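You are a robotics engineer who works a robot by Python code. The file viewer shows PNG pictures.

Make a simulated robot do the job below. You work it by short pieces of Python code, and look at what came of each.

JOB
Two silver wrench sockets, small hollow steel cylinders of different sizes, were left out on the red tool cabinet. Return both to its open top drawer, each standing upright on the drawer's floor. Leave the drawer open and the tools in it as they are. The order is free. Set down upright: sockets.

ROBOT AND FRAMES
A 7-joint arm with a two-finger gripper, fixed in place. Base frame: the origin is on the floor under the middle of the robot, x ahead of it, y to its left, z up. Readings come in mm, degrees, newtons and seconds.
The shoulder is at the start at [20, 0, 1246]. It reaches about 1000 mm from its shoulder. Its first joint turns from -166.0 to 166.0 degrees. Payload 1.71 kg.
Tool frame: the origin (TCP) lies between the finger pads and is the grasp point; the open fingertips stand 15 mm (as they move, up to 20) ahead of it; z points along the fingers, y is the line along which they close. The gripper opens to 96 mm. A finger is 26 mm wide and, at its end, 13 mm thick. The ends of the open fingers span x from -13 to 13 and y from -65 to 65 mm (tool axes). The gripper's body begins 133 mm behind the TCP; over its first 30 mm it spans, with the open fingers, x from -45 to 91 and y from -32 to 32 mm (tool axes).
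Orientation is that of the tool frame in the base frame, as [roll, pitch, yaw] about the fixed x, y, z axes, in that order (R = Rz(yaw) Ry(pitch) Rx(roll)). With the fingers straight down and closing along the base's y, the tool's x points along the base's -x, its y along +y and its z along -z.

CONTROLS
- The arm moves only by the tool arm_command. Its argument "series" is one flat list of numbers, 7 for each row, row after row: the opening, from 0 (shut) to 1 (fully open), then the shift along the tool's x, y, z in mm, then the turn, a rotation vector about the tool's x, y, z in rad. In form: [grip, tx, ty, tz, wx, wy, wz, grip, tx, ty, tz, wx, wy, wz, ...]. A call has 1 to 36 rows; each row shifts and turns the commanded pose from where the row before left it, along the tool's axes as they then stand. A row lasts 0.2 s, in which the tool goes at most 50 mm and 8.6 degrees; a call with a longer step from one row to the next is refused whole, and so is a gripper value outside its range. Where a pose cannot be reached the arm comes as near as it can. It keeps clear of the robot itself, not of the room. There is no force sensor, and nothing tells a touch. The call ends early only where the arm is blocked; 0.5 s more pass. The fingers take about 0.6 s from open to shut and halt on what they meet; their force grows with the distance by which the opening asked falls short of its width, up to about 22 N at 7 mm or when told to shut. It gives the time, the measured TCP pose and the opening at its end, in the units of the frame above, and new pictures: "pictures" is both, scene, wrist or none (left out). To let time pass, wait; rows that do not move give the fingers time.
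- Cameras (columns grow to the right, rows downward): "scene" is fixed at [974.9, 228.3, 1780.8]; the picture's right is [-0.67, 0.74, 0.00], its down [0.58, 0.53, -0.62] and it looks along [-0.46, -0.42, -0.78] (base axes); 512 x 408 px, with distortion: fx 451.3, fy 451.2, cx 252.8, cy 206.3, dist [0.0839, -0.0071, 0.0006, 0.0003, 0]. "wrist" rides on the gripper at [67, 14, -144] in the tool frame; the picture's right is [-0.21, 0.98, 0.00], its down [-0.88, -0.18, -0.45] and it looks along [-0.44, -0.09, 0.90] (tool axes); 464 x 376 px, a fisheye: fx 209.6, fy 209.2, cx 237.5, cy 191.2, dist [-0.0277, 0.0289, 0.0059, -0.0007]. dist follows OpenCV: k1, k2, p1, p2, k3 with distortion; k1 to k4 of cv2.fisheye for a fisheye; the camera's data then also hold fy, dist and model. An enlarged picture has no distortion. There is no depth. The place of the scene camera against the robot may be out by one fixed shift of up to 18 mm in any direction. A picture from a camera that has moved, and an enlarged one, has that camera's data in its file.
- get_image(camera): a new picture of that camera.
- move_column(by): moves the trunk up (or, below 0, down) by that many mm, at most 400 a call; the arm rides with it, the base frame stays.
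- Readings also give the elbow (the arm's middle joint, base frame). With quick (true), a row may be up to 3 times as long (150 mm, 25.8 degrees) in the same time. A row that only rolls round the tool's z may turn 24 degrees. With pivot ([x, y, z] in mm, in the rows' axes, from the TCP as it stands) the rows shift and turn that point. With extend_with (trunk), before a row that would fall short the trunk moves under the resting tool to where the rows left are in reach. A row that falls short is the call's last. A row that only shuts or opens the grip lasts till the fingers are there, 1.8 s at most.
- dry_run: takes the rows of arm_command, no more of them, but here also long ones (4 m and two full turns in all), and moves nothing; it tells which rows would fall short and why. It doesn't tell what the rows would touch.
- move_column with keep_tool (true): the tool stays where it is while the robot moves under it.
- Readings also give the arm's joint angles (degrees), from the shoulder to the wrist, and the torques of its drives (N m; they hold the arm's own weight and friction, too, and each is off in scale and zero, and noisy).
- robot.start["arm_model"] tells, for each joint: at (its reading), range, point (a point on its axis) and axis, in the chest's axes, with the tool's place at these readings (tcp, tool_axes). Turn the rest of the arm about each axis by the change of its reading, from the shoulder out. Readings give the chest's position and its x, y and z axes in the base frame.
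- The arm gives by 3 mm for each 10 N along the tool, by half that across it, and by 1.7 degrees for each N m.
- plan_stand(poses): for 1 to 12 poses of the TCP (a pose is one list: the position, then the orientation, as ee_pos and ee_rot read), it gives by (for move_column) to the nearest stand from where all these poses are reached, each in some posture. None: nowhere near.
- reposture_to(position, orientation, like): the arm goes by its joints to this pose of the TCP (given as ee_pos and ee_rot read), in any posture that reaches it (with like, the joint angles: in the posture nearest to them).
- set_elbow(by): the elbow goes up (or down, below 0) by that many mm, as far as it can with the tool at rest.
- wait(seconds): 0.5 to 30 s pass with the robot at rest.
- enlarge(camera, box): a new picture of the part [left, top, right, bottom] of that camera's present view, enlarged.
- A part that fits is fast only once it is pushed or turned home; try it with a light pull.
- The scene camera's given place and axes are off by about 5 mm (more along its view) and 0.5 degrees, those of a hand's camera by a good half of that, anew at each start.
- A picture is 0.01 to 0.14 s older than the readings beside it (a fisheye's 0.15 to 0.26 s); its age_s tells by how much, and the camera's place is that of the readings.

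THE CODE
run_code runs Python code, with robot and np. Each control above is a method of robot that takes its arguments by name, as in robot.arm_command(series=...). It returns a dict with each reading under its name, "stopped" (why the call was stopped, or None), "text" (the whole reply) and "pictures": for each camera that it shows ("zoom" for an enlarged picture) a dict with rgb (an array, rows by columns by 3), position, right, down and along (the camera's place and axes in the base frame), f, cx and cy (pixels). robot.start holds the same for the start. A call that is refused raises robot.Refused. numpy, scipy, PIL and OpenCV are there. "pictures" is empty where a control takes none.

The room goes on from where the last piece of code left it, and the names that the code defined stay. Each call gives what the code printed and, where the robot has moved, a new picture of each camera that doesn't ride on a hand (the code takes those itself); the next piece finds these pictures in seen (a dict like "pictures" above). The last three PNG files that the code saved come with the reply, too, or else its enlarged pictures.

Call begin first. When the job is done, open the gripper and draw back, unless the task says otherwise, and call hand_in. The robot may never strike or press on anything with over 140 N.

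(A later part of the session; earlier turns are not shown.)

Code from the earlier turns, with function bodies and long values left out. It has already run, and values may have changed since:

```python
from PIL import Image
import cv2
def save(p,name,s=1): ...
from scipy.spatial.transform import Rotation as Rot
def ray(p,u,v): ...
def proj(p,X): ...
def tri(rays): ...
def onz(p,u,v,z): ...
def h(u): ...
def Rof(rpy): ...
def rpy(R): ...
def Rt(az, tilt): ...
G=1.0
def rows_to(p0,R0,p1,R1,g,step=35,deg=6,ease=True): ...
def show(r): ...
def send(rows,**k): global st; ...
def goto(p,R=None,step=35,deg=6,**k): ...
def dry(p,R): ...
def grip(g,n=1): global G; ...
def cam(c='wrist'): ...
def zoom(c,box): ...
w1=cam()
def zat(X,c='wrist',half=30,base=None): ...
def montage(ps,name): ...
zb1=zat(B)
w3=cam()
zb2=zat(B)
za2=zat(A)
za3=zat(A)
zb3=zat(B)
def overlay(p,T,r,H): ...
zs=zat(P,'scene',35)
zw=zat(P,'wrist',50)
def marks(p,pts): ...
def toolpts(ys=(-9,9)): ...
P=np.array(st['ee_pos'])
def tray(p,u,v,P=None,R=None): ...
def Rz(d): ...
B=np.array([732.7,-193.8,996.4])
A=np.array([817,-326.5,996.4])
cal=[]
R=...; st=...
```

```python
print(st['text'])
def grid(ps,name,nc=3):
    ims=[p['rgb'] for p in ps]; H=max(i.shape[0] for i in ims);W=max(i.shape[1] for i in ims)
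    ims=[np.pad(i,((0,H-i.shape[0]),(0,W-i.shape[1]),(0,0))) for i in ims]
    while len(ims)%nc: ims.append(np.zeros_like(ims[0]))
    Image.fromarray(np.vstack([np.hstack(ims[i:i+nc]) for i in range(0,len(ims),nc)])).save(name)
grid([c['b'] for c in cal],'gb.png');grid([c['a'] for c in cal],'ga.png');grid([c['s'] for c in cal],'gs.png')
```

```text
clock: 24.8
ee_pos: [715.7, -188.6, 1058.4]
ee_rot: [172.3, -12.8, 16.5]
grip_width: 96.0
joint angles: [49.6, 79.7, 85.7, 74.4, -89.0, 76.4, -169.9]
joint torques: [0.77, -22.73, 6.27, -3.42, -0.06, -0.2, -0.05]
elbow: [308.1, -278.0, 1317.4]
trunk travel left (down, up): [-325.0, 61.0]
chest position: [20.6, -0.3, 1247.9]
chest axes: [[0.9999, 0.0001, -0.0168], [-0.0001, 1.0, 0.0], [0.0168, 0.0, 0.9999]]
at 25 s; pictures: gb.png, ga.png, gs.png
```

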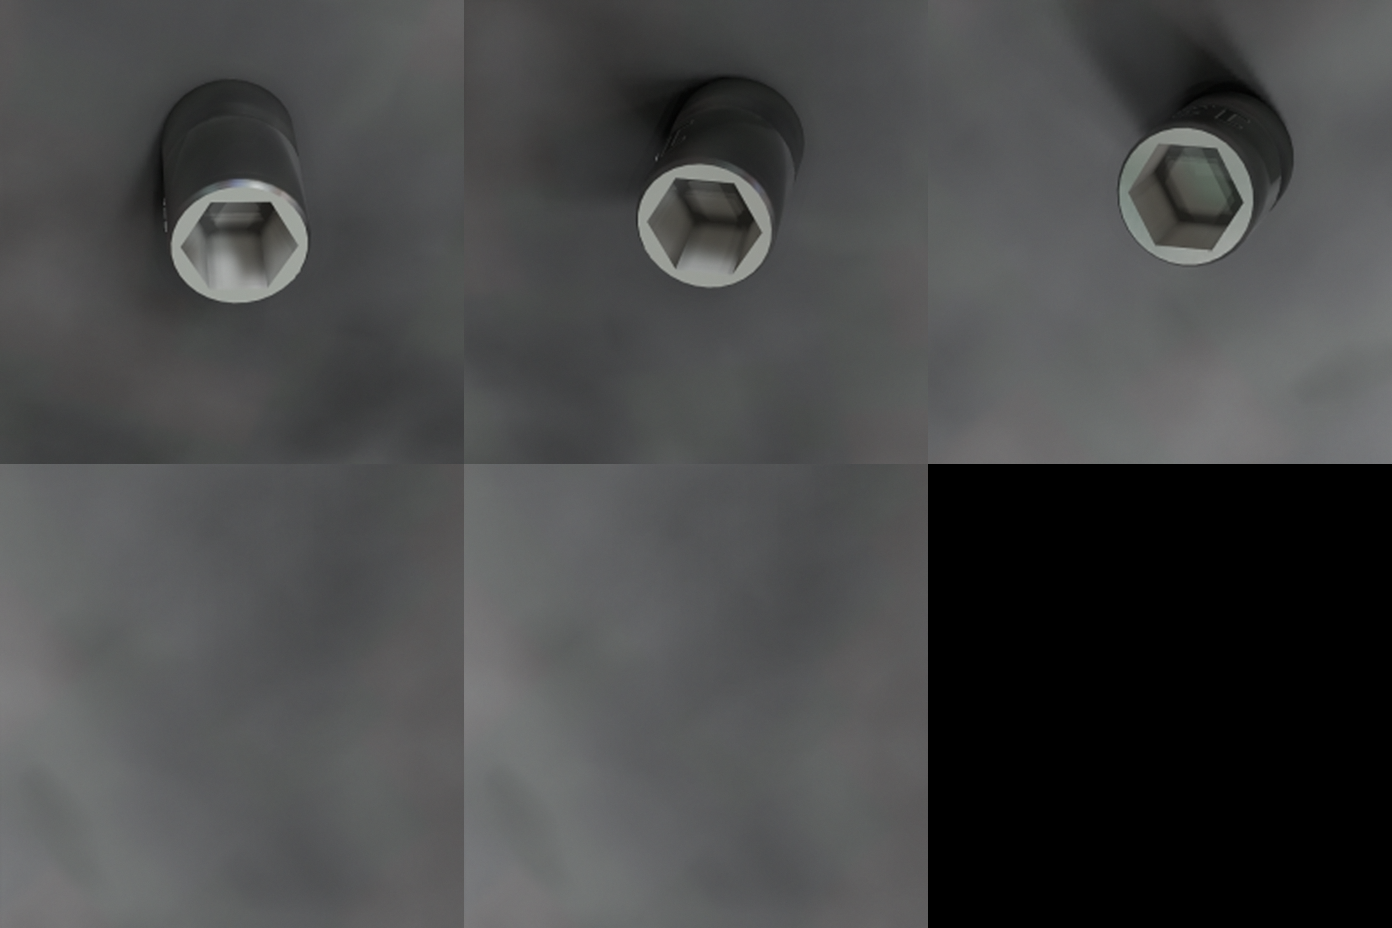

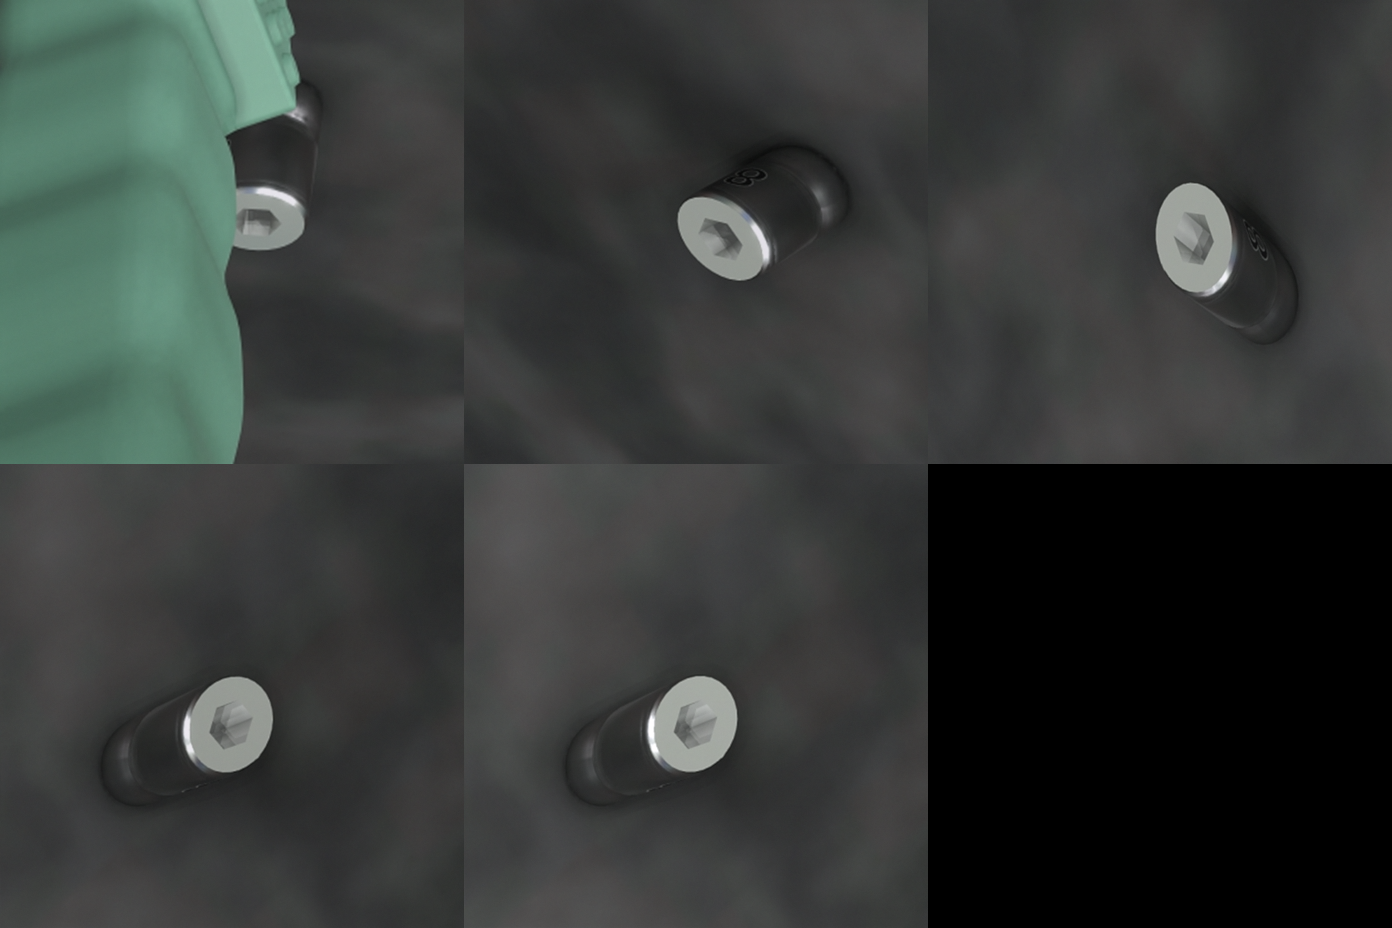

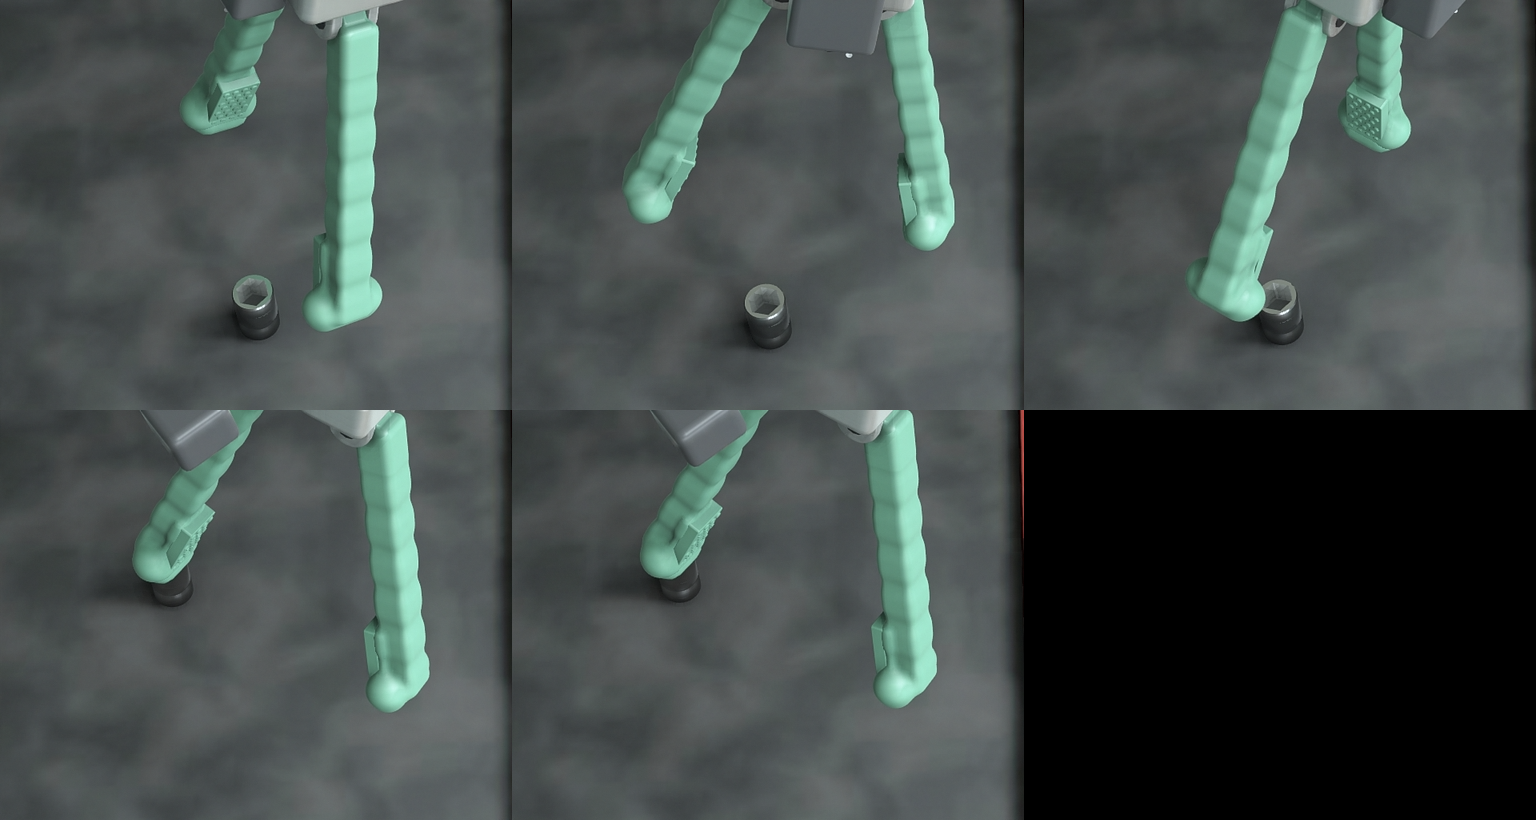

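```python
R=Rof(st['ee_rot'])
goto(np.array(st['ee_pos'])+[-15,5,70],R,step=20)
s1=cam('scene'); z1=zoom('scene',[80,200,230,320]); save(z1,'z1.png',2)
print(st['text'])
```

```text
t 26.4 pos [699.8, -183.8, 1127.9] rot [172.3, -12.6, 16.5] w 96.0 q [51.0, 73.6, 88.8, 76.0, -83.9, 80.6, -169.7] tq [0.52, -22.45, 6.26, -4.24, -0.01, -0.13, -0.03] stopped None
clock: 26.4
ee_pos: [699.8, -183.8, 1127.9]
ee_rot: [172.3, -12.6, 16.5]
grip_width: 96.0
joint angles: [51.0, 73.6, 88.8, 76.0, -83.9, 80.6, -169.7]
joint torques: [0.52, -22.45, 6.26, -4.24, -0.01, -0.13, -0.03]
elbow: [291.7, -274.9, 1358.8]
joints allow a turn about the tool's z of: [350.0, 0.0]
trunk travel left (down, up): [-325.0, 61.0]
chest position: [21.2, -0.9, 1244.9]
chest axes: [[0.9999, 0.0, -0.0168], [0.0, 1.0, 0.0001], [0.0168, -0.0001, 0.9999]]
at 26 s; pictures: scene, z1.png
```

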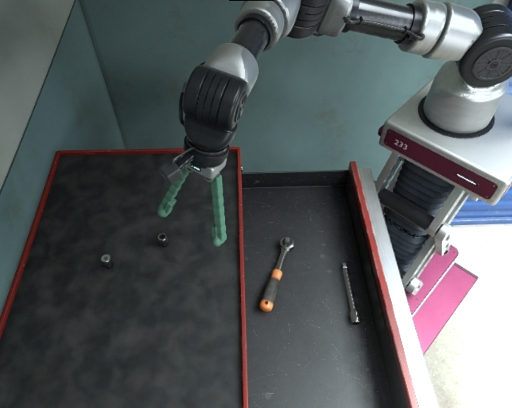

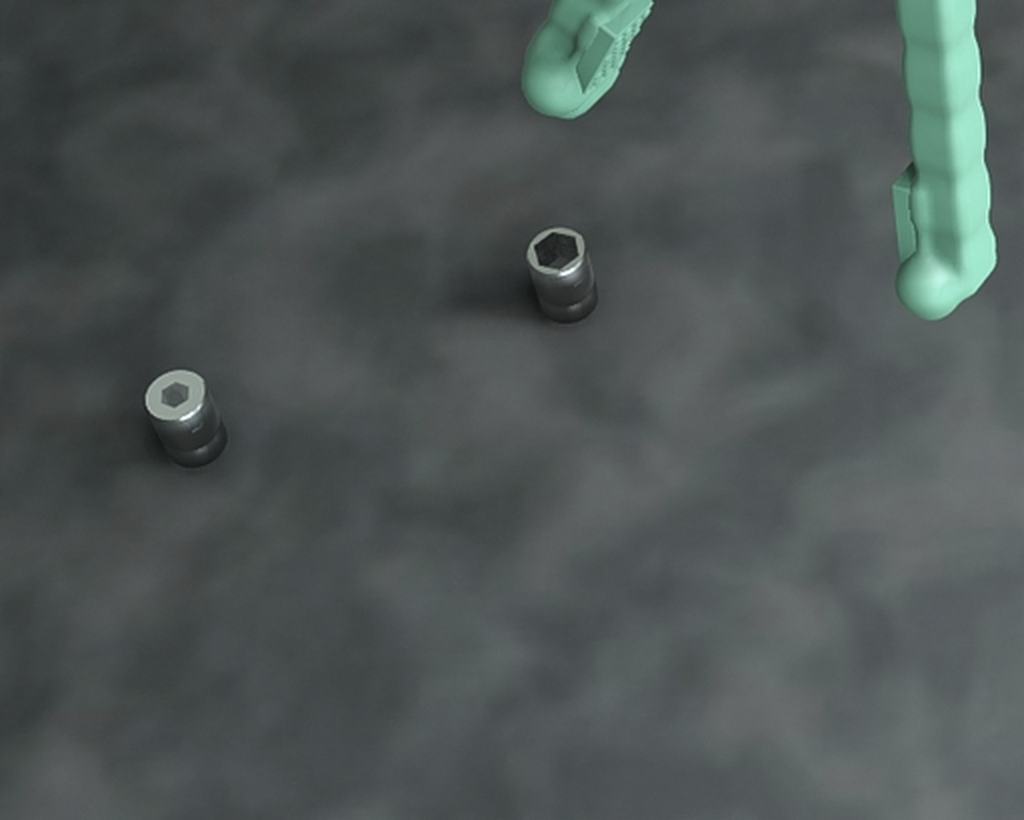

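```python
B=onz(z1,h(556),h(248),996.4)+np.array([5,-3.5,0]); print('B new',B, 'A scene',onz(z1,h(175),h(395),996.4))
P=np.array([690,-190,1125.])
for roll in (-150,-80,0):
    R=Rt(-15,15)@Rz(roll)
    goto(P,R,step=35,deg=8)
print(st['text'])
```

```text
B new [ 704.7 -284.6  996.4] A scene [ 810.8 -324.1  996.4]
t 28.7 pos [689.6, -189.7, 1125.7] rot [-172.3, -13.5, -45.8] w 96.0 q [53.0, 72.0, 87.0, 78.9, -82.5, 78.3, -108.5] tq [0.67, -21.91, 6.23, -4.8, -0.21, -0.3, -0.09] stopped None
t 31.3 pos [691.4, -189.6, 1124.4] rot [-165.6, 2.6, -114.7] w 96.0 q [52.7, 70.9, 84.9, 78.2, -80.2, 76.8, -39.1] tq [0.69, -21.97, 6.18, -5.02, -0.21, -0.02, -0.07] stopped None
t 34.1 pos [688.6, -190.0, 1125.8] rot [179.8, 14.9, 164.8] w 96.0 q [52.7, 67.9, 80.7, 78.8, -76.4, 73.2, 40.4] tq [0.84, -21.88, 6.22, -5.56, -0.11, -0.28, -0.05] stopped None
clock: 34.1
ee_pos: [688.6, -190.0, 1125.8]
ee_rot: [179.8, 14.9, 164.8]
grip_width: 96.0
joint angles: [52.7, 67.9, 80.7, 78.8, -76.4, 73.2, 40.4]
joint torques: [0.84, -21.88, 6.22, -5.56, -0.11, -0.28, -0.05]
elbow: [276.9, -278.5, 1393.9]
joints allow a turn about the tool's z of: [200.0, -210.0]
trunk travel left (down, up): [-325.0, 61.0]
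chest position: [21.3, 0.3, 1247.1]
chest axes: [[0.9999, 0.0, -0.017], [0.0, 1.0, 0.0], [0.017, 0.0, 0.9999]]
at 34 s; pictures: scene
```

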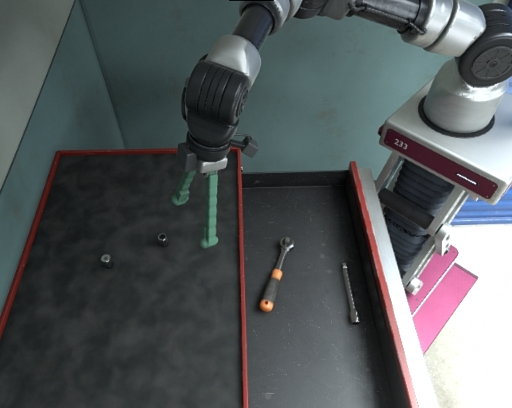

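```python
st=robot.set_elbow(by=250); show(st); print(st['elbow'])
cal2=[]
def obs():
    global st
    st=robot.wait(seconds=0.5); base=cam()
    return dict(P=np.array(st['ee_pos']),R=Rof(st['ee_rot']),b=zat(B,half=25,base=base),a=zat(A,half=25,base=base),s=zat(st['ee_pos'],'scene',45),w=base)
for roll in (0,60,110):
    R=Rt(-22,17)@Rz(roll)
    goto(B-R[:,2]*85,R,step=30,deg=8); cal2.append(obs())
R=Rt(-22,17)@Rz(50); goto(B-R[:,2]*85,R,step=30,deg=8)
R=Rt(-22,17); goto(B-R[:,2]*85,R,step=30,deg=8)
grid([c['b'] for c in cal2]+[c['a'] for c in cal2],'gb2.png');grid([c['s'] for c in cal2],'gs2.png')
```

```text
t 36.1 pos [688.6, -190.3, 1126.1] rot [179.8, 15.0, 164.9] w 96.0 q [30.9, 43.8, 24.3, 78.8, -22.8, 45.7, 13.9] tq [0.61, -21.13, 2.09, -11.37, 0.06, -0.17, -0.05] stopped None
[286.3, -142.0, 1513.0]
t 37.7 pos [683.0, -277.8, 1076.6] rot [-179.9, 17.2, 157.8] w 96.0 q [35.0, 48.8, 20.3, 77.1, -23.1, 39.5, 14.3] tq [0.2, -22.78, 1.55, -10.82, 0.0, -0.44, -0.06] stopped None
t 40.5 pos [681.7, -272.1, 1077.3] rot [165.0, 8.1, 97.1] w 96.0 q [26.8, 47.1, 6.0, 77.6, -5.4, 37.8, 62.3] tq [1.36, -21.98, 0.6, -11.64, 0.27, -0.23, -0.11] stopped None
t 43.3 pos [680.2, -276.6, 1077.7] rot [164.1, -5.8, 48.4] w 96.0 q [20.3, 47.1, -5.6, 77.4, 7.9, 38.1, 103.4] tq [0.84, -22.08, -0.19, -11.74, 0.22, -0.3, -0.13] stopped None
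t 46.2 pos [682.0, -274.4, 1078.7] rot [166.8, 11.1, 106.9] w 96.0 q [28.5, 47.2, 8.9, 77.3, -9.5, 38.1, 55.0] tq [0.8, -22.22, 1.11, -11.72, 0.31, -0.3, -0.11] stopped None
t 48.4 pos [682.2, -276.0, 1077.9] rot [179.9, 16.9, 158.1] w 96.0 q [34.6, 48.6, 19.6, 77.0, -21.6, 39.8, 13.1] tq [0.67, -22.02, 1.84, -11.48, 0.23, -0.25, -0.08] stopped None
at 48 s; pictures: scene, gb2.png, gs2.png
```

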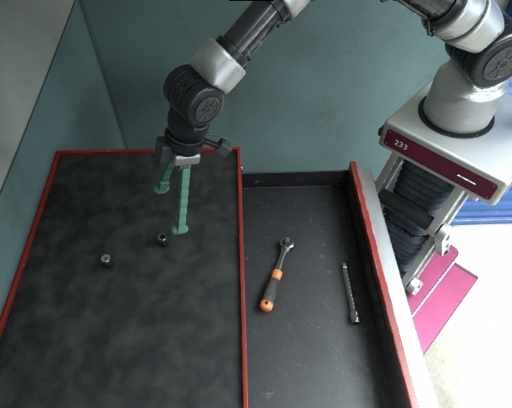

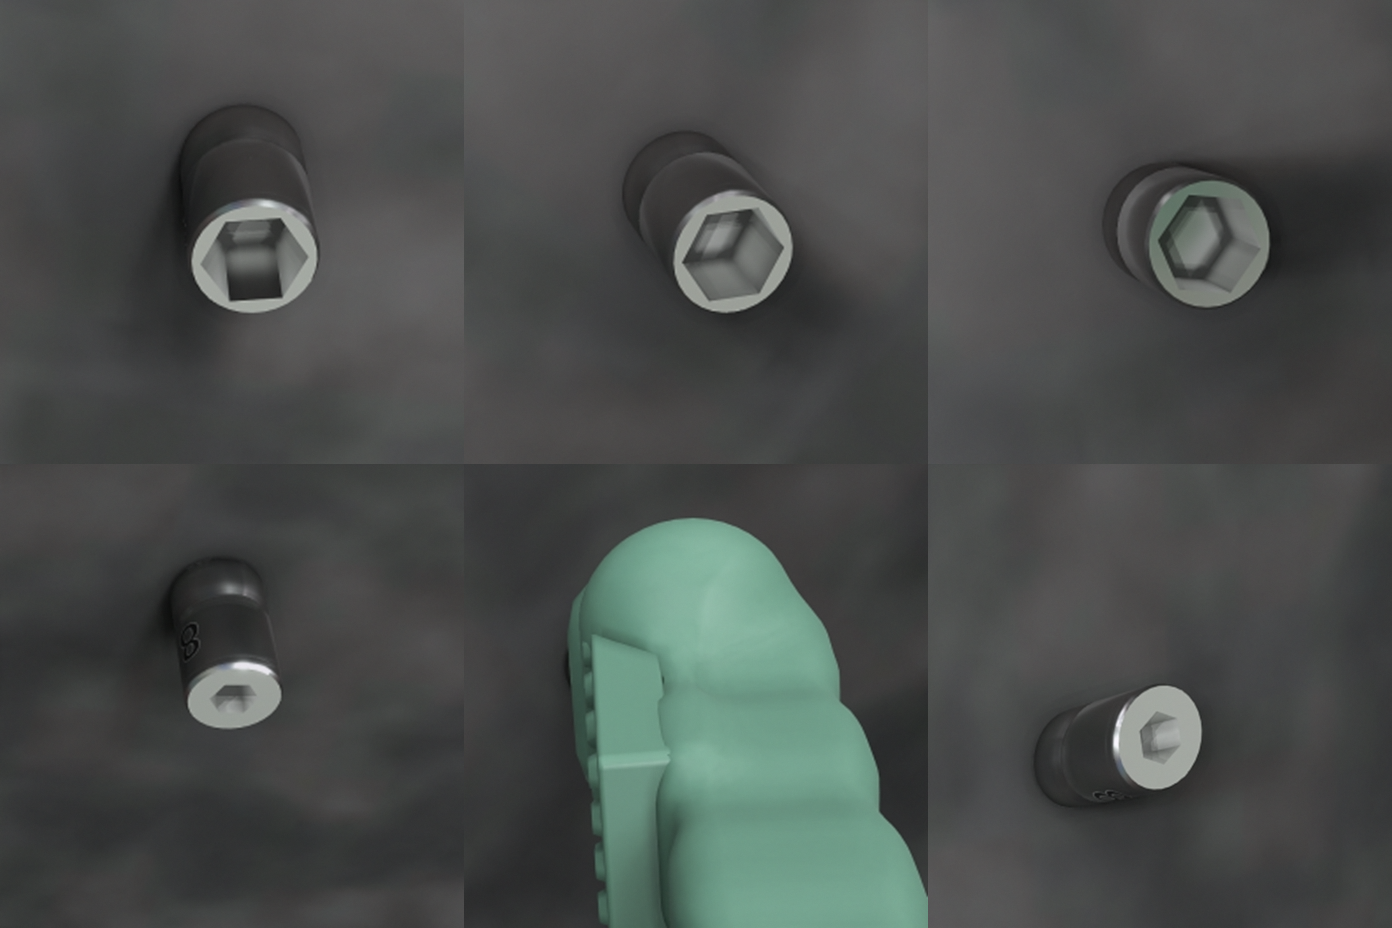

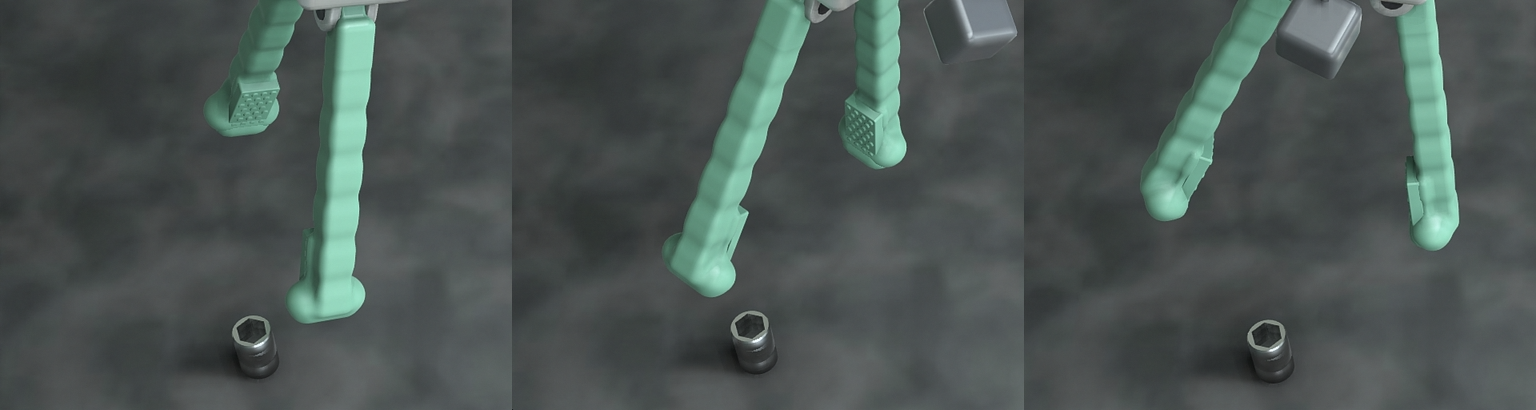

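```python
from scipy.optimize import least_squares
O=[('B0',zb1,207.5,282),('B0',zb2,179,315),('B0',zb3,191,328),
 ('B0',cal[0]['b'],239.5,245),('B0',cal[1]['b'],704.5-464,226),('B0',cal[2]['b'],1186-928,196),
 ('A',za2,212.5,287),('A',za3,223,296.5),('A',zw,h(237),h(271)),('A',cal[0]['a'],258,222),('A',cal[1]['a'],720.5-464,238.5),('A',cal[2]['a'],1193.5-928,237.5),('A',cal[3]['a'],231.5,724.5-464),('A',cal[4]['a'],695.5-464,724.5-464),
 ('B',cal2[0]['b'],254.5,259.5),('B',cal2[1]['b'],733.5-464,254.5),('B',cal2[2]['b'],1209.5-928,243.5),('A',cal2[0]['a'],234.5,699-464),('A',cal2[2]['a'],1160.5-928,737-464)]
def corr(p,x):
    C=np.column_stack([p['right'],p['down'],p['along']]);q=dict(p)
    q['position']=p['position']+C@x[:3]; C2=C@Rot.from_rotvec(np.radians(x[3:6])).as_matrix()
    q['right'],q['down'],q['along']=C2.T; return q
idx={'B0':0,'A':1,'B':2}
def res(x):
    out=[]
    for n,p,u,v in O:
        X=np.array([x[6+2*idx[n]],x[7+2*idx[n]],x[12]]); q=corr(p,x); o,d=ray(q,u,v)
        e=np.cross(X-o,d); out+=list(e/0.9)
    return np.array(out+list(x[:3]/2.5)+list(x[3:6]/0.3))
sol=least_squares(res,np.array([0]*6+[732,-194,817,-326,705,-285,996.]))
WC=sol.x[:6]; print(sol.x.round(2)); print(np.sqrt(np.diag(np.linalg.inv(sol.jac.T@sol.jac))).round(2))
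print((np.linalg.norm(sol.fun[:-6].reshape(-1,3),axis=1)*.9).round(1))
Ct=Rof(st['ee_rot']).T@np.column_stack([cam()[k] for k in ('right','down','along')]); print('shift in tool',Ct@WC[:3])
A=np.array([*sol.x[8:10],sol.x[12]]);B=np.array([*sol.x[10:12],sol.x[12]])
Pz=np.array([758.5,-250.1,1080.3]);Rzz=Rof([-180.0,38.1,150.2])
zwc=corr(zw,WC)
for n,L,Rr in [('far +x',(340,407),(617,350)),('near +x',(320,557),(655,485)),('near -x',(375,748),(690,690))]:
    o,dl=tray(zwc,h(L[0]),h(L[1]),Pz,Rzz);o,dr=tray(zwc,h(Rr[0]),h(Rr[1]),Pz,Rzz)
    dl/=dl[2];dr/=dr[2]
    for wd in (18.4,21,24,27):
        s=wd/(dr[1]-dl[1]); print(n,wd,(o+s*dl).round(1),(o+s*dr).round(1))
```

```text
[-3.4200e+00 -1.7800e+00  4.0100e+00  1.7000e-01 -6.0000e-02  2.5000e-01
  7.3437e+02 -1.9758e+02  8.1919e+02 -3.3166e+02  7.0816e+02 -2.8827e+02
  9.8949e+02]
[0.97 1.2  1.25 0.2  0.2  0.2  0.8  0.48 1.31 1.04 0.82 0.63 2.11]
[0.6 0.4 0.9 0.9 0.6 1.4 0.3 0.7 0.9 1.3 0.3 1.1 0.4 0.4 0.9 0.2 0.8 1.2
 0.4]
shift in tool [ 0.53071456 -3.39485847  4.3783577 ]
far +x 18.4 [ 21.4  -7.2 -27.7] [ 21.5  11.2 -27.7]
far +x 21 [ 15.   -9.7 -11.9] [ 15.1  11.3 -11.9]
far +x 24 [  7.6 -12.5   6.4] [ 7.7 11.5  6.4]
far +x 27 [  0.2 -15.3  24.6] [ 0.3 11.7 24.6]
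near +x 18.4 [ 22.4  -6.8 -50.7] [ 22.8  11.6 -50.7]
near +x 21 [ 16.1  -9.2 -38.2] [ 16.6  11.8 -38.2]
near +x 24 [  8.9 -11.9 -23.7] [  9.5  12.1 -23.7]
near +x 27 [  1.7 -14.7  -9.2] [ 2.3 12.3 -9.2]
near -x 18.4 [  9.   -7.  -49.4] [  9.   11.4 -49.4]
near -x 21 [  0.8  -9.4 -36.7] [  0.8  11.6 -36.7]
near -x 24 [ -8.6 -12.2 -22. ] [ -8.6  11.8 -22. ]
near -x 27 [-18.  -14.9  -7.3] [-18.   12.1  -7.3]
at 48 s; pictures: none, as the robot has not moved
```

```python
def projN(p,X):
    d=X-p['position']; c=np.stack([d@p['right'],d@p['down'],d@p['along']],-1); fy=p.get('fy',p['f'])
    if p.get('model')=='fisheye':
        r=np.hypot(c[...,0],c[...,1]); t=np.arctan2(r,c[...,2]); k=p['dist']; td=t*(1+k[0]*t**2+k[1]*t**4+k[2]*t**6+k[3]*t**8)
        return p['cx']+p['f']*td*c[...,0]/r,p['cy']+fy*td*c[...,1]/r
    return p['cx']+p['f']*c[...,0]/c[...,2],p['cy']+fy*c[...,1]/c[...,2]
def ortho(p,c,z,half=60,res=0.5):
    g=np.arange(-half,half,res); X=np.stack([c[0]-g[:,None]+0*g[None,:],c[1]-g[None,:]+0*g[:,None],np.full((len(g),len(g)),z)],-1)
    u,v=projN(p,X); return cv2.remap(p['rgb'],u.astype('f4'),v.astype('f4'),cv2.INTER_LINEAR)
grid([overlay(corr(c['b'],WC),B,9,25) for c in cal2]+[overlay(corr(c,WC),A,9,25) for c in (cal2[0]['a'],za3,cal[3]['a'])],'ov.png')
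D=np.array([640,90,870.])
fl=[]
goto([640,-100,1100],Rt(-5,15))
for P,R in [((620,20,1040),Rt(20,15)),((640,90,1010),Rt(40,30)),((590,130,1030),Rt(-20,5))]:
    goto(P,R); st=robot.wait(seconds=0.5); base=cam()
    fl.append(dict(w=base,z=zat(D,half=50,base=base)))
grid([f['z'] for f in fl]+[f['w'] for f in fl],'fl.png')
```

```text
t 50.5 pos [640.5, -98.7, 1099.0] rot [-180.0, 15.5, 174.6] w 96.0 q [26.6, 37.0, 24.2, 97.3, -24.3, 33.7, 15.0] tq [1.19, -18.85, 1.91, -10.87, 0.25, -0.14, -0.1] stopped None
t 52.3 pos [617.8, 20.2, 1040.3] rot [179.9, 14.9, -159.8] w 96.0 q [21.2, 41.2, 29.2, 104.4, -31.5, 26.2, 5.8] tq [0.92, -19.12, 2.27, -9.03, 0.25, -0.14, -0.11] stopped None
t 54.5 pos [641.1, 89.4, 1011.2] rot [179.9, 29.7, -140.3] w 96.0 q [24.6, 48.3, 35.4, 107.5, -38.6, 8.2, -7.5] tq [0.96, -19.76, 3.14, -7.42, 0.14, -0.75, -0.02] stopped None
t 58.1 pos [590.2, 130.0, 1029.6] rot [179.8, 5.2, 160.2] w 96.0 q [-8.6, 41.4, 8.6, 97.8, -14.8, 36.6, 46.2] tq [0.77, -19.84, 1.09, -9.67, 0.21, 0.16, -0.09] stopped None
at 59 s; pictures: scene, ov.png, fl.png
```

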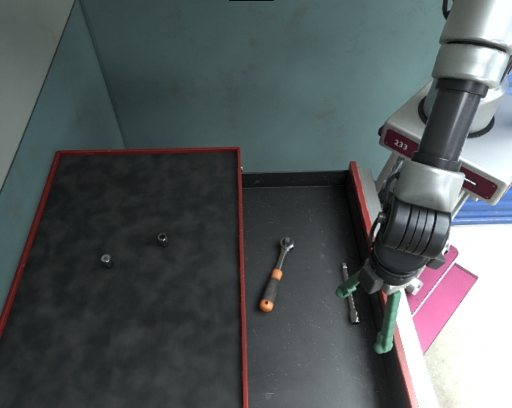

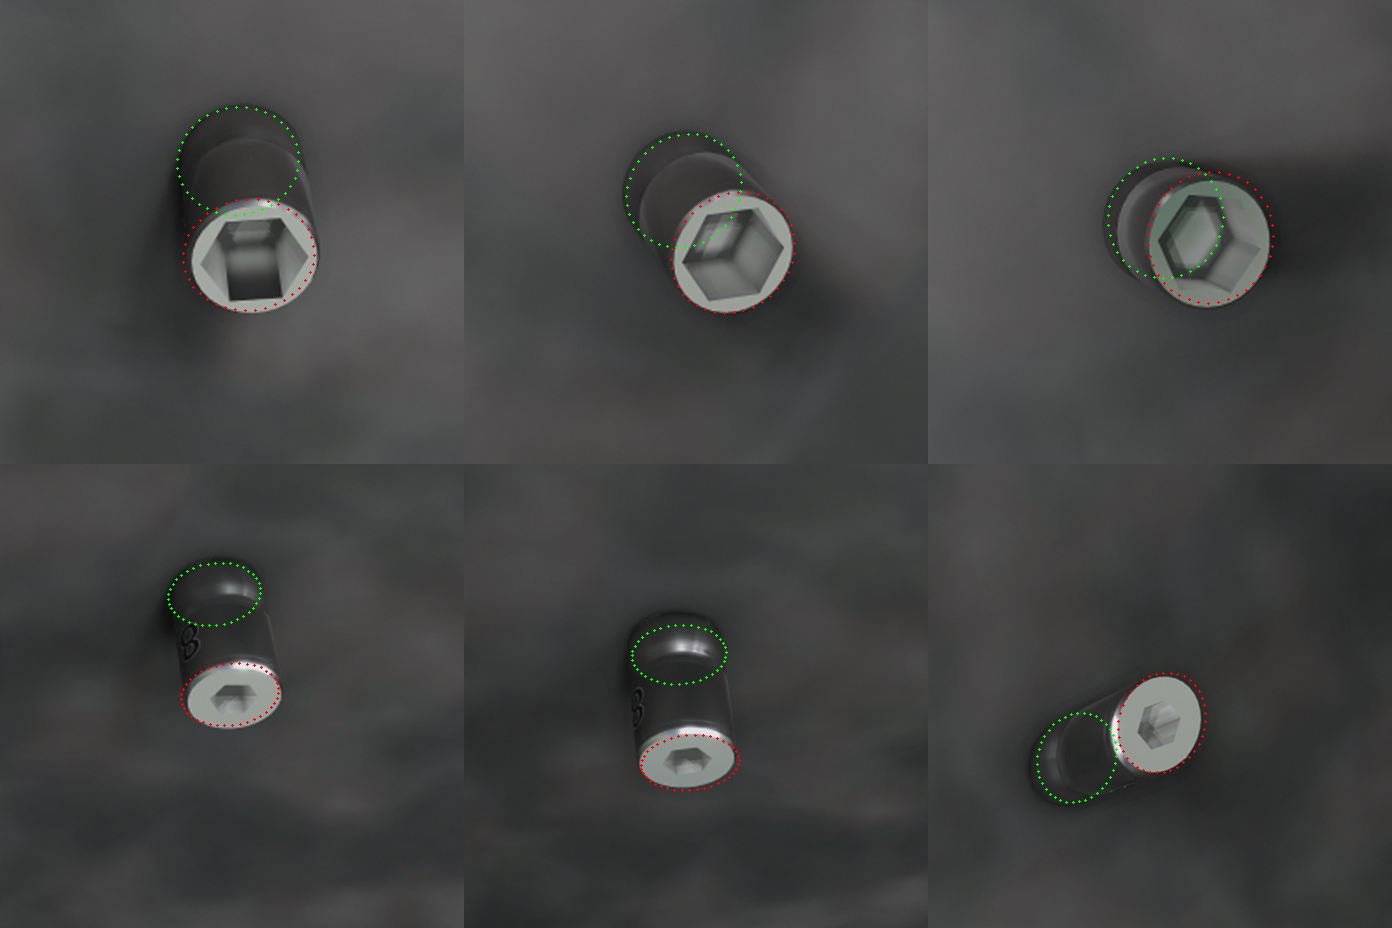

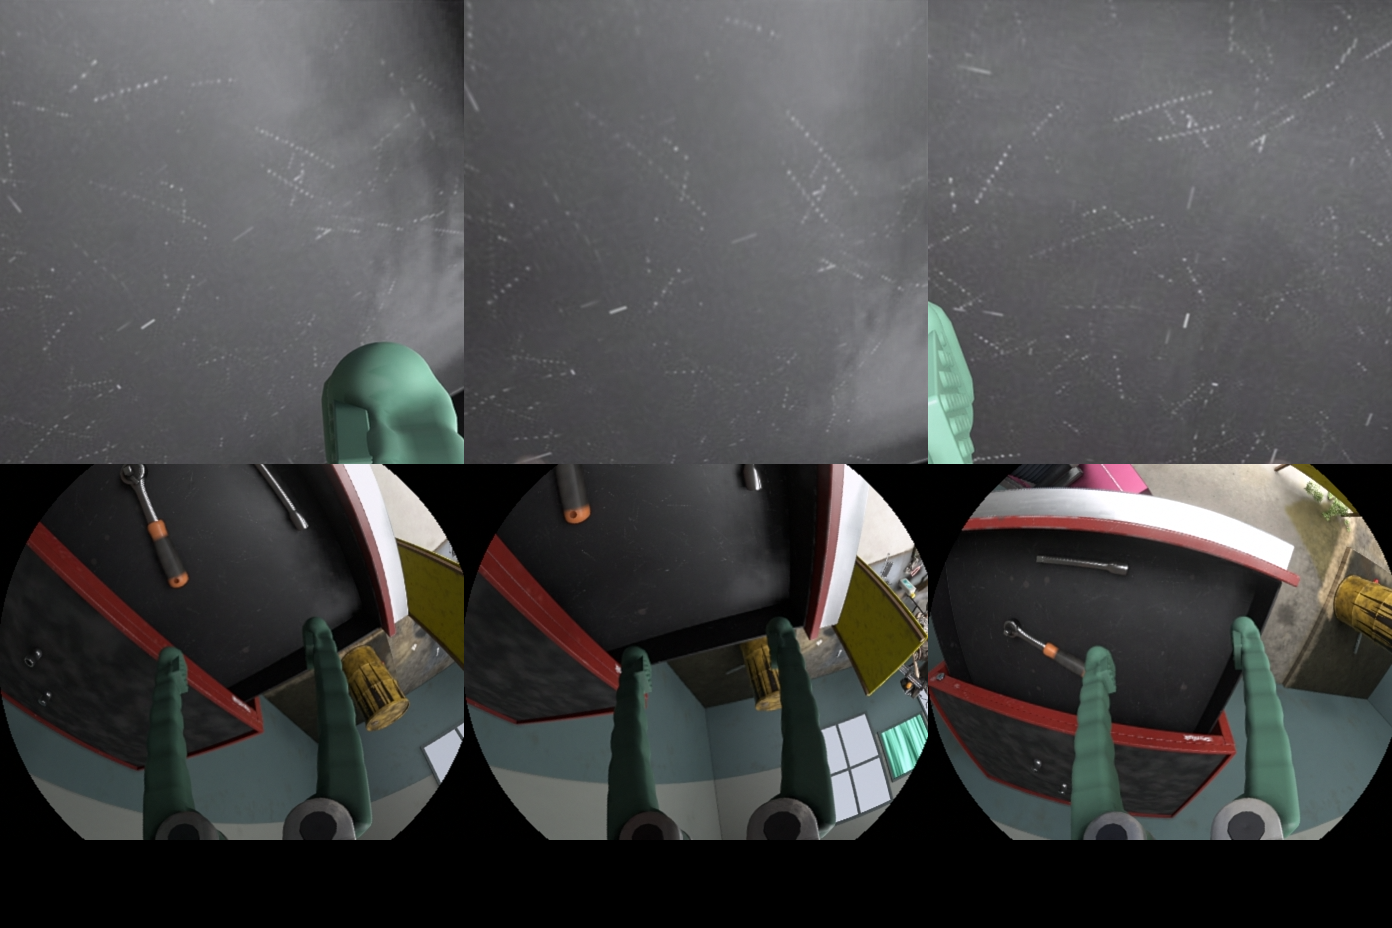

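```python
F=[corr(f['z'],WC) for f in fl]
for pts in [((148,324),(154,310),(258,320)),((243,234),(280,238),(263,197)),((324,233),(363,266),(332,143)),((119,387),(109,372),(287,384)),((172,186),(212,149),(167,212))]:
    print(tri([ray(p,*q) for p,q in zip(F,pts)]))
def hp(im):
    g=cv2.cvtColor(im,cv2.COLOR_RGB2GRAY).astype('f4'); return cv2.GaussianBlur(g,(0,0),1.5)-cv2.GaussianBlur(g,(0,0),12)
def zscan(ps,c,zs,half):
    for z in zs:
        ims=[hp(ortho(p,c,z,half)) for p in ps]
        print(z,[round(float(np.corrcoef(ims[i].ravel(),ims[j].ravel())[0,1]),2) for i in range(len(ps)) for j in range(i)])
zscan(F,(640,90),range(858,878,2),35)
print('mat'); zscan([corr(c['w'],WC) for c in cal2]+[corr(w3,WC)],(650,-300),range(955,975,2),35)
im=ortho(corr(w1,WC),(560,0),867,400,1.0)
for x in range(200,1000,100):
    cv2.line(im,(0,960-x),(800,960-x),(255,255,0),1); cv2.putText(im,'x%d'%x,(2,958-x),0,.5,(255,255,0))
for y in range(-300,400,100):
    cv2.line(im,(400-y,0),(400-y,800),(255,255,0),1); cv2.putText(im,'y%d'%y,(402-y,15),0,.5,(255,255,0))
Image.fromarray(np.clip(im.astype(int)*1.5,0,255).astype('u1')).save('map.png')
```

```text
(array([676.9,  71.6, 852.1]), [0.3, 0.4, 0.4])
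(array([633.6, 100.9, 851.6]), [0.3, 0.4, 0.5])
(array([628.7, 132.6, 852.8]), [0.5, 0.6, 0.6])
(array([709.4,  65.3, 852. ]), [0.3, 0.5, 0.4])
(array([619. ,  68.1, 852.3]), [0.5, 0.5, 0.9])
858 [0.9, 0.01, -0.0]
860 [0.89, -0.05, -0.03]
862 [0.87, -0.06, -0.03]
864 [0.86, -0.01, 0.0]
866 [0.84, 0.02, 0.01]
868 [0.82, 0.01, -0.02]
870 [0.8, -0.02, -0.02]
872 [0.77, -0.01, -0.01]
874 [0.74, -0.01, -0.01]
876 [0.71, -0.02, -0.01]
mat
955 [0.23, 0.61, 0.24, 0.83, 0.24, 0.63]
957 [0.24, 0.67, 0.24, 0.84, 0.26, 0.68]
959 [0.26, 0.72, 0.24, 0.85, 0.26, 0.71]
961 [0.26, 0.76, 0.23, 0.85, 0.26, 0.73]
963 [0.27, 0.77, 0.22, 0.86, 0.26, 0.72]
965 [0.27, 0.75, 0.2, 0.85, 0.26, 0.69]
967 [0.27, 0.72, 0.19, 0.85, 0.25, 0.65]
969 [0.27, 0.67, 0.17, 0.84, 0.25, 0.6]
971 [0.26, 0.61, 0.16, 0.83, 0.24, 0.54]
973 [0.25, 0.55, 0.15, 0.81, 0.22, 0.49]
at 59 s; pictures: map.png
```

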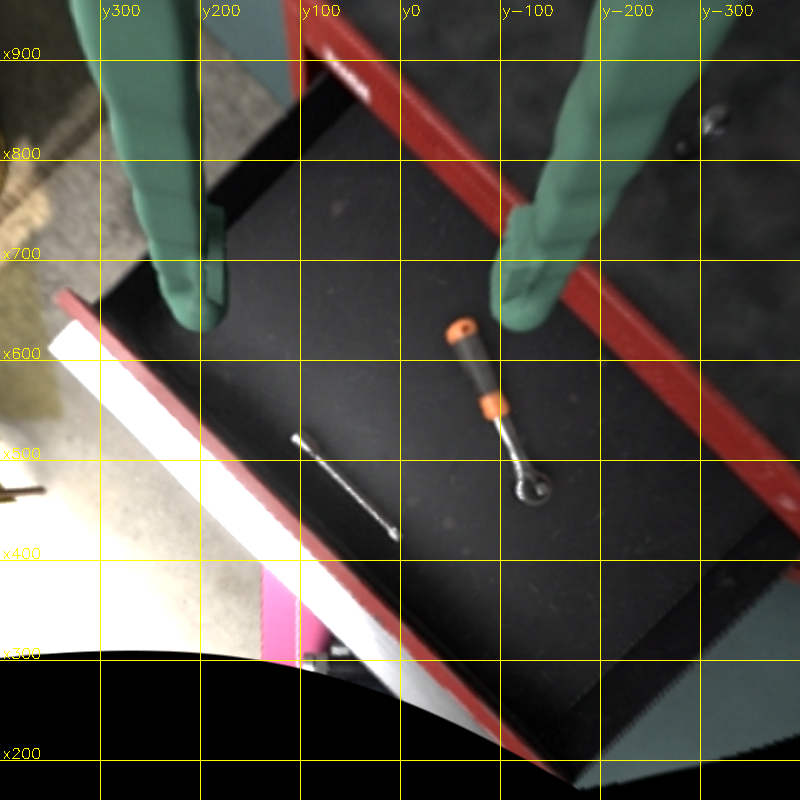

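```python
CP=np.array(st['ee_pos'],float);CR=Rof(st['ee_rot'])
def blend(r,k=0.35):
    global CP,CR
    e=np.array(r['ee_pos'])-CP; rv=Rot.from_matrix(CR.T@Rof(r['ee_rot'])).as_rotvec()
    if np.linalg.norm(e)>5 or np.degrees(np.linalg.norm(rv))>2: print('LARGE ERROR',e.round(1),np.degrees(rv).round(1)); k=1
    CP=CP+k*e; CR=CR@Rot.from_rotvec(k*rv).as_matrix(); return e
def go(p,R=None,step=30,deg=6,k=0.35,**kw):
    global CP,CR
    R=CR if R is None else R
    r=send(rows_to(CP,CR,p,R,G,step,deg),**kw); CP=np.array(p,float);CR=R.copy()
    print('   err',blend(r,k).round(1)); return r
def rest(s=0.5,k=0.35):
    global st
    st=robot.wait(seconds=s); print('   rest',st['ee_pos'],st['ee_rot'],st['grip_width'],'err',blend(st,k).round(1))
def gpose(S,R,zt,d=8):
    p=S-R[:,2]*d; p[2]=zt; return p
RB=Rt(-22,18)
go([620,60,1080],Rt(-10,12))
G=0.5
go(gpose(B,RB,1070),RB)
go(gpose(B,RB,1022),RB,step=15); rest()
def look(S,name,hw=45):
    P=np.array(st['ee_pos']);R=Rof(st['ee_rot'])
    zw_=corr(zat((np.array(S)+P)/2,'wrist',hw),WC); zs_=zat((np.array(S)+P)/2+[-9,4,0],'scene',30)
    montage([overlay(zw_,np.array(S),9,26),zs_],name); return zw_,zs_
lw,ls=look(B,'l.png')
```

```text
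t 60.3 pos [619.9, 60.2, 1079.5] rot [-180.0, 11.8, 169.7] w 96.0 q [0.1, 35.7, 10.8, 99.4, -18.0, 34.4, 32.2] tq [0.16, -19.12, 0.47, -10.26, -0.03, -0.12, -0.02] stopped None
   err [-0.1  0.2 -0.5]
t 63.5 pos [706.2, -287.1, 1071.1] rot [-179.7, 17.8, 158.1] w 48.1 q [30.5, 51.7, 13.1, 70.7, -14.8, 40.3, 7.7] tq [0.44, -23.34, 1.06, -11.87, 0.07, -0.39, -0.02] stopped None
   err [0.3 0.2 1.1]
t 65.2 pos [707.4, -287.5, 1021.4] rot [179.8, 18.0, 158.1] w 48.1 q [30.1, 55.6, 12.3, 71.4, -15.1, 35.4, 8.1] tq [0.44, -24.15, 0.89, -11.16, 0.05, -0.52, -0.04] stopped None
   err [ 1.5 -0.2 -0.6]
   rest [707.4, -287.7, 1021.6] [179.9, 18.1, 158.2] 48.1 err [ 1.  -0.3 -0.2]
[(464, 464, 3), (464, 512, 3)]
at 66 s; pictures: scene, l.png
```

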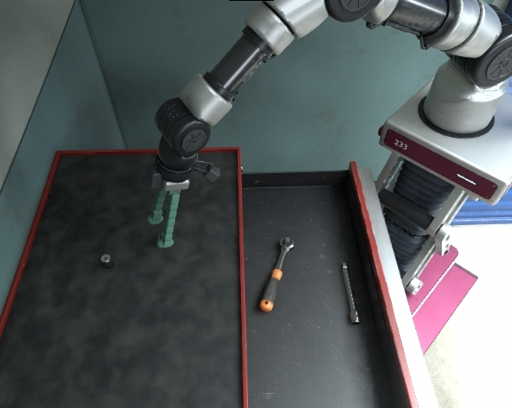

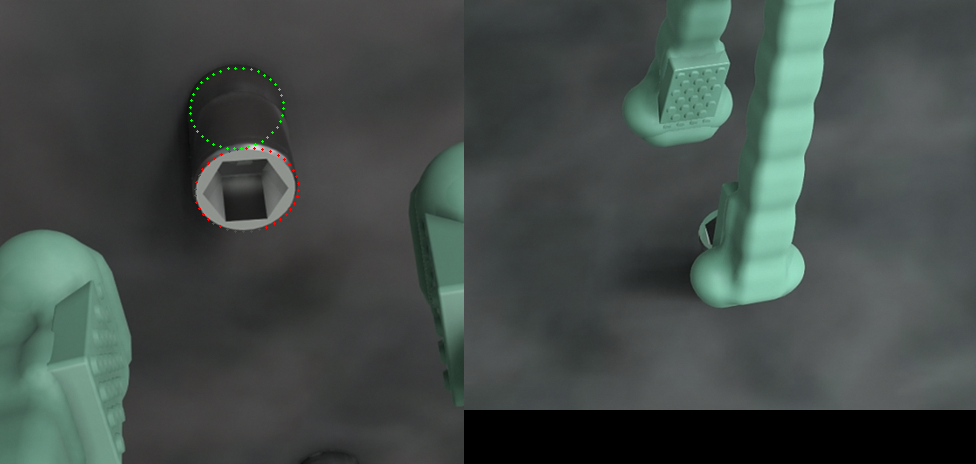

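```python
go(gpose(B,RB,998),RB,step=10); 
go(gpose(B,RB,989),RB,step=4); rest()
lw,ls=look(B,'l.png')
```

```text
t 67.1 pos [707.6, -286.8, 999.0] rot [179.9, 18.0, 158.0] w 48.1 q [30.3, 57.6, 12.8, 71.6, -16.8, 33.4, 9.3] tq [1.4, -24.3, 1.22, -10.28, 0.13, -0.47, -0.07] stopped None
   err [1.7 0.5 1. ]
t 68.5 pos [706.2, -287.2, 988.3] rot [179.9, 18.0, 158.2] w 48.1 q [30.3, 58.4, 12.5, 71.8, -16.9, 32.4, 9.3] tq [0.48, -24.03, 1.32, -10.59, 0.13, -0.48, -0.04] stopped None
   err [ 0.3  0.1 -0.7]
   rest [706.1, -287.2, 988.2] [180.0, 18.0, 158.2] 48.1 err [ 0.1  0.1 -0.6]
[(464, 464, 3), (464, 512, 3)]
at 69 s; pictures: scene, l.png
```

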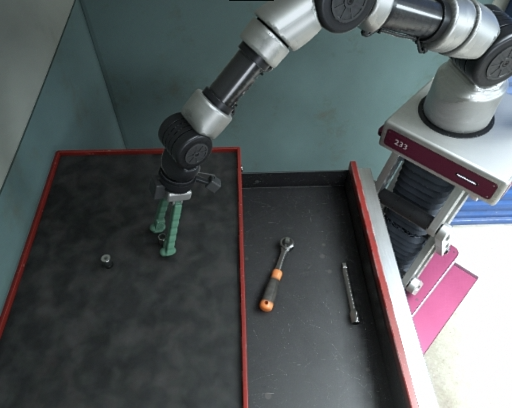

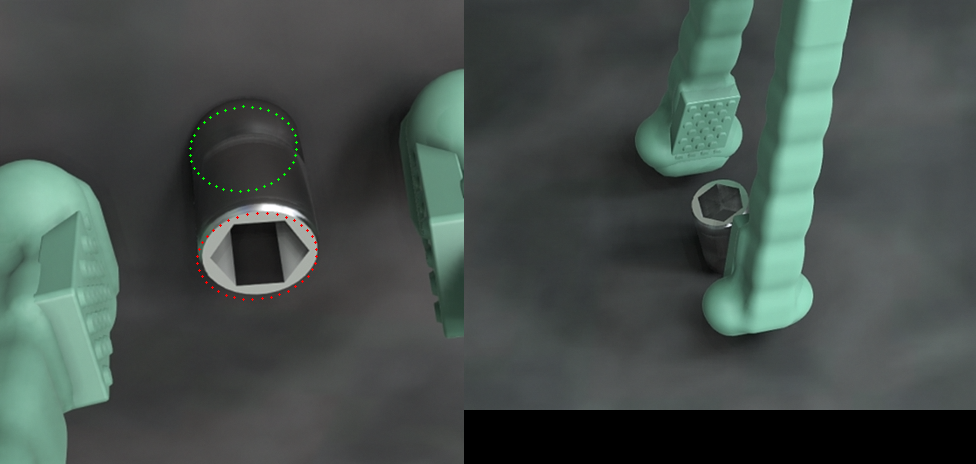

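```python
def ramp(gs):
    global G
    G=gs[-1]; r=send([[g,0,0,0,0,0,0] for g in gs]); print('   err',blend(r).round(1))
ramp([0.4,0.32,0.27,0.23,0.19,0.15,0.11,0.07,0.07]); rest()
lw,ls=look(B,'l.png',35)
```

```text
t 71.6 pos [706.4, -288.1, 987.8] rot [-179.8, 17.7, 158.1] w 19.3 q [29.9, 58.5, 12.2, 71.3, -17.0, 33.0, 9.6] tq [0.82, -24.28, 1.0, -10.72, 0.12, -0.48, -0.11] stopped None
   err [ 0.4 -0.8 -0.8]
   rest [706.4, -288.1, 987.8] [-179.8, 17.8, 158.1] 19.3 err [ 0.2 -0.5 -0.5]
[(464, 464, 3), (464, 512, 3)]
at 72 s; pictures: scene, l.png
```

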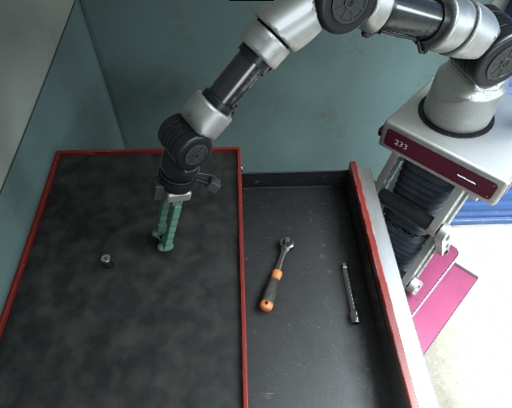

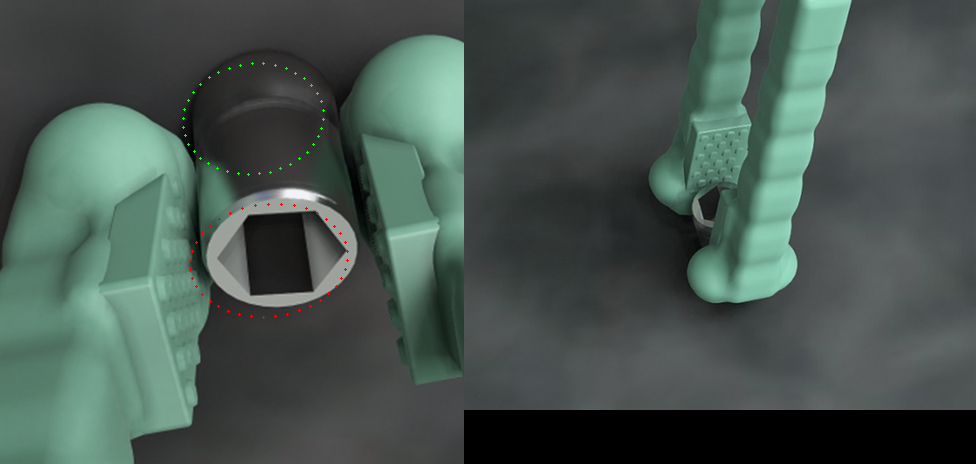

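```python
PgB=CP.copy();RgB=CR.copy(); print(PgB,rpy(RgB))
BOX=[205,140,285,220]
h0=zoom('wrist',BOX)
go(CP+[0,0,12],step=4); go(CP+[0,0,50],step=15); rest()
h1=zoom('wrist',BOX)
montage([h0,h1,zat(CP+[-9,4,-10],'scene',30)],'l.png')
```

```text
[ 706.24221382 -287.74547892  988.12141687] [-179.89408359   17.86173624  158.10666548]
t 73.4 pos [705.9, -287.9, 1001.7] rot [-179.8, 17.8, 158.1] w 19.3 q [30.1, 57.4, 12.4, 71.4, -16.7, 34.1, 9.3] tq [0.17, -24.13, 1.1, -11.3, 0.19, -0.31, -0.04] stopped None
   err [-0.3 -0.2  1.6]
t 75.1 pos [706.7, -286.1, 1052.2] rot [-179.8, 17.8, 158.1] w 19.3 q [30.4, 53.2, 13.2, 70.9, -15.5, 38.8, 8.4] tq [0.52, -23.21, 1.15, -11.33, 0.09, -0.51, -0.05] stopped None
   err [0.6 1.7 1.5]
   rest [706.5, -286.1, 1051.8] [-179.8, 17.8, 158.1] 19.3 err [0.2 1.1 0.6]
[(464, 464, 3), (464, 464, 3), (464, 512, 3)]
at 76 s; pictures: scene, l.png
```

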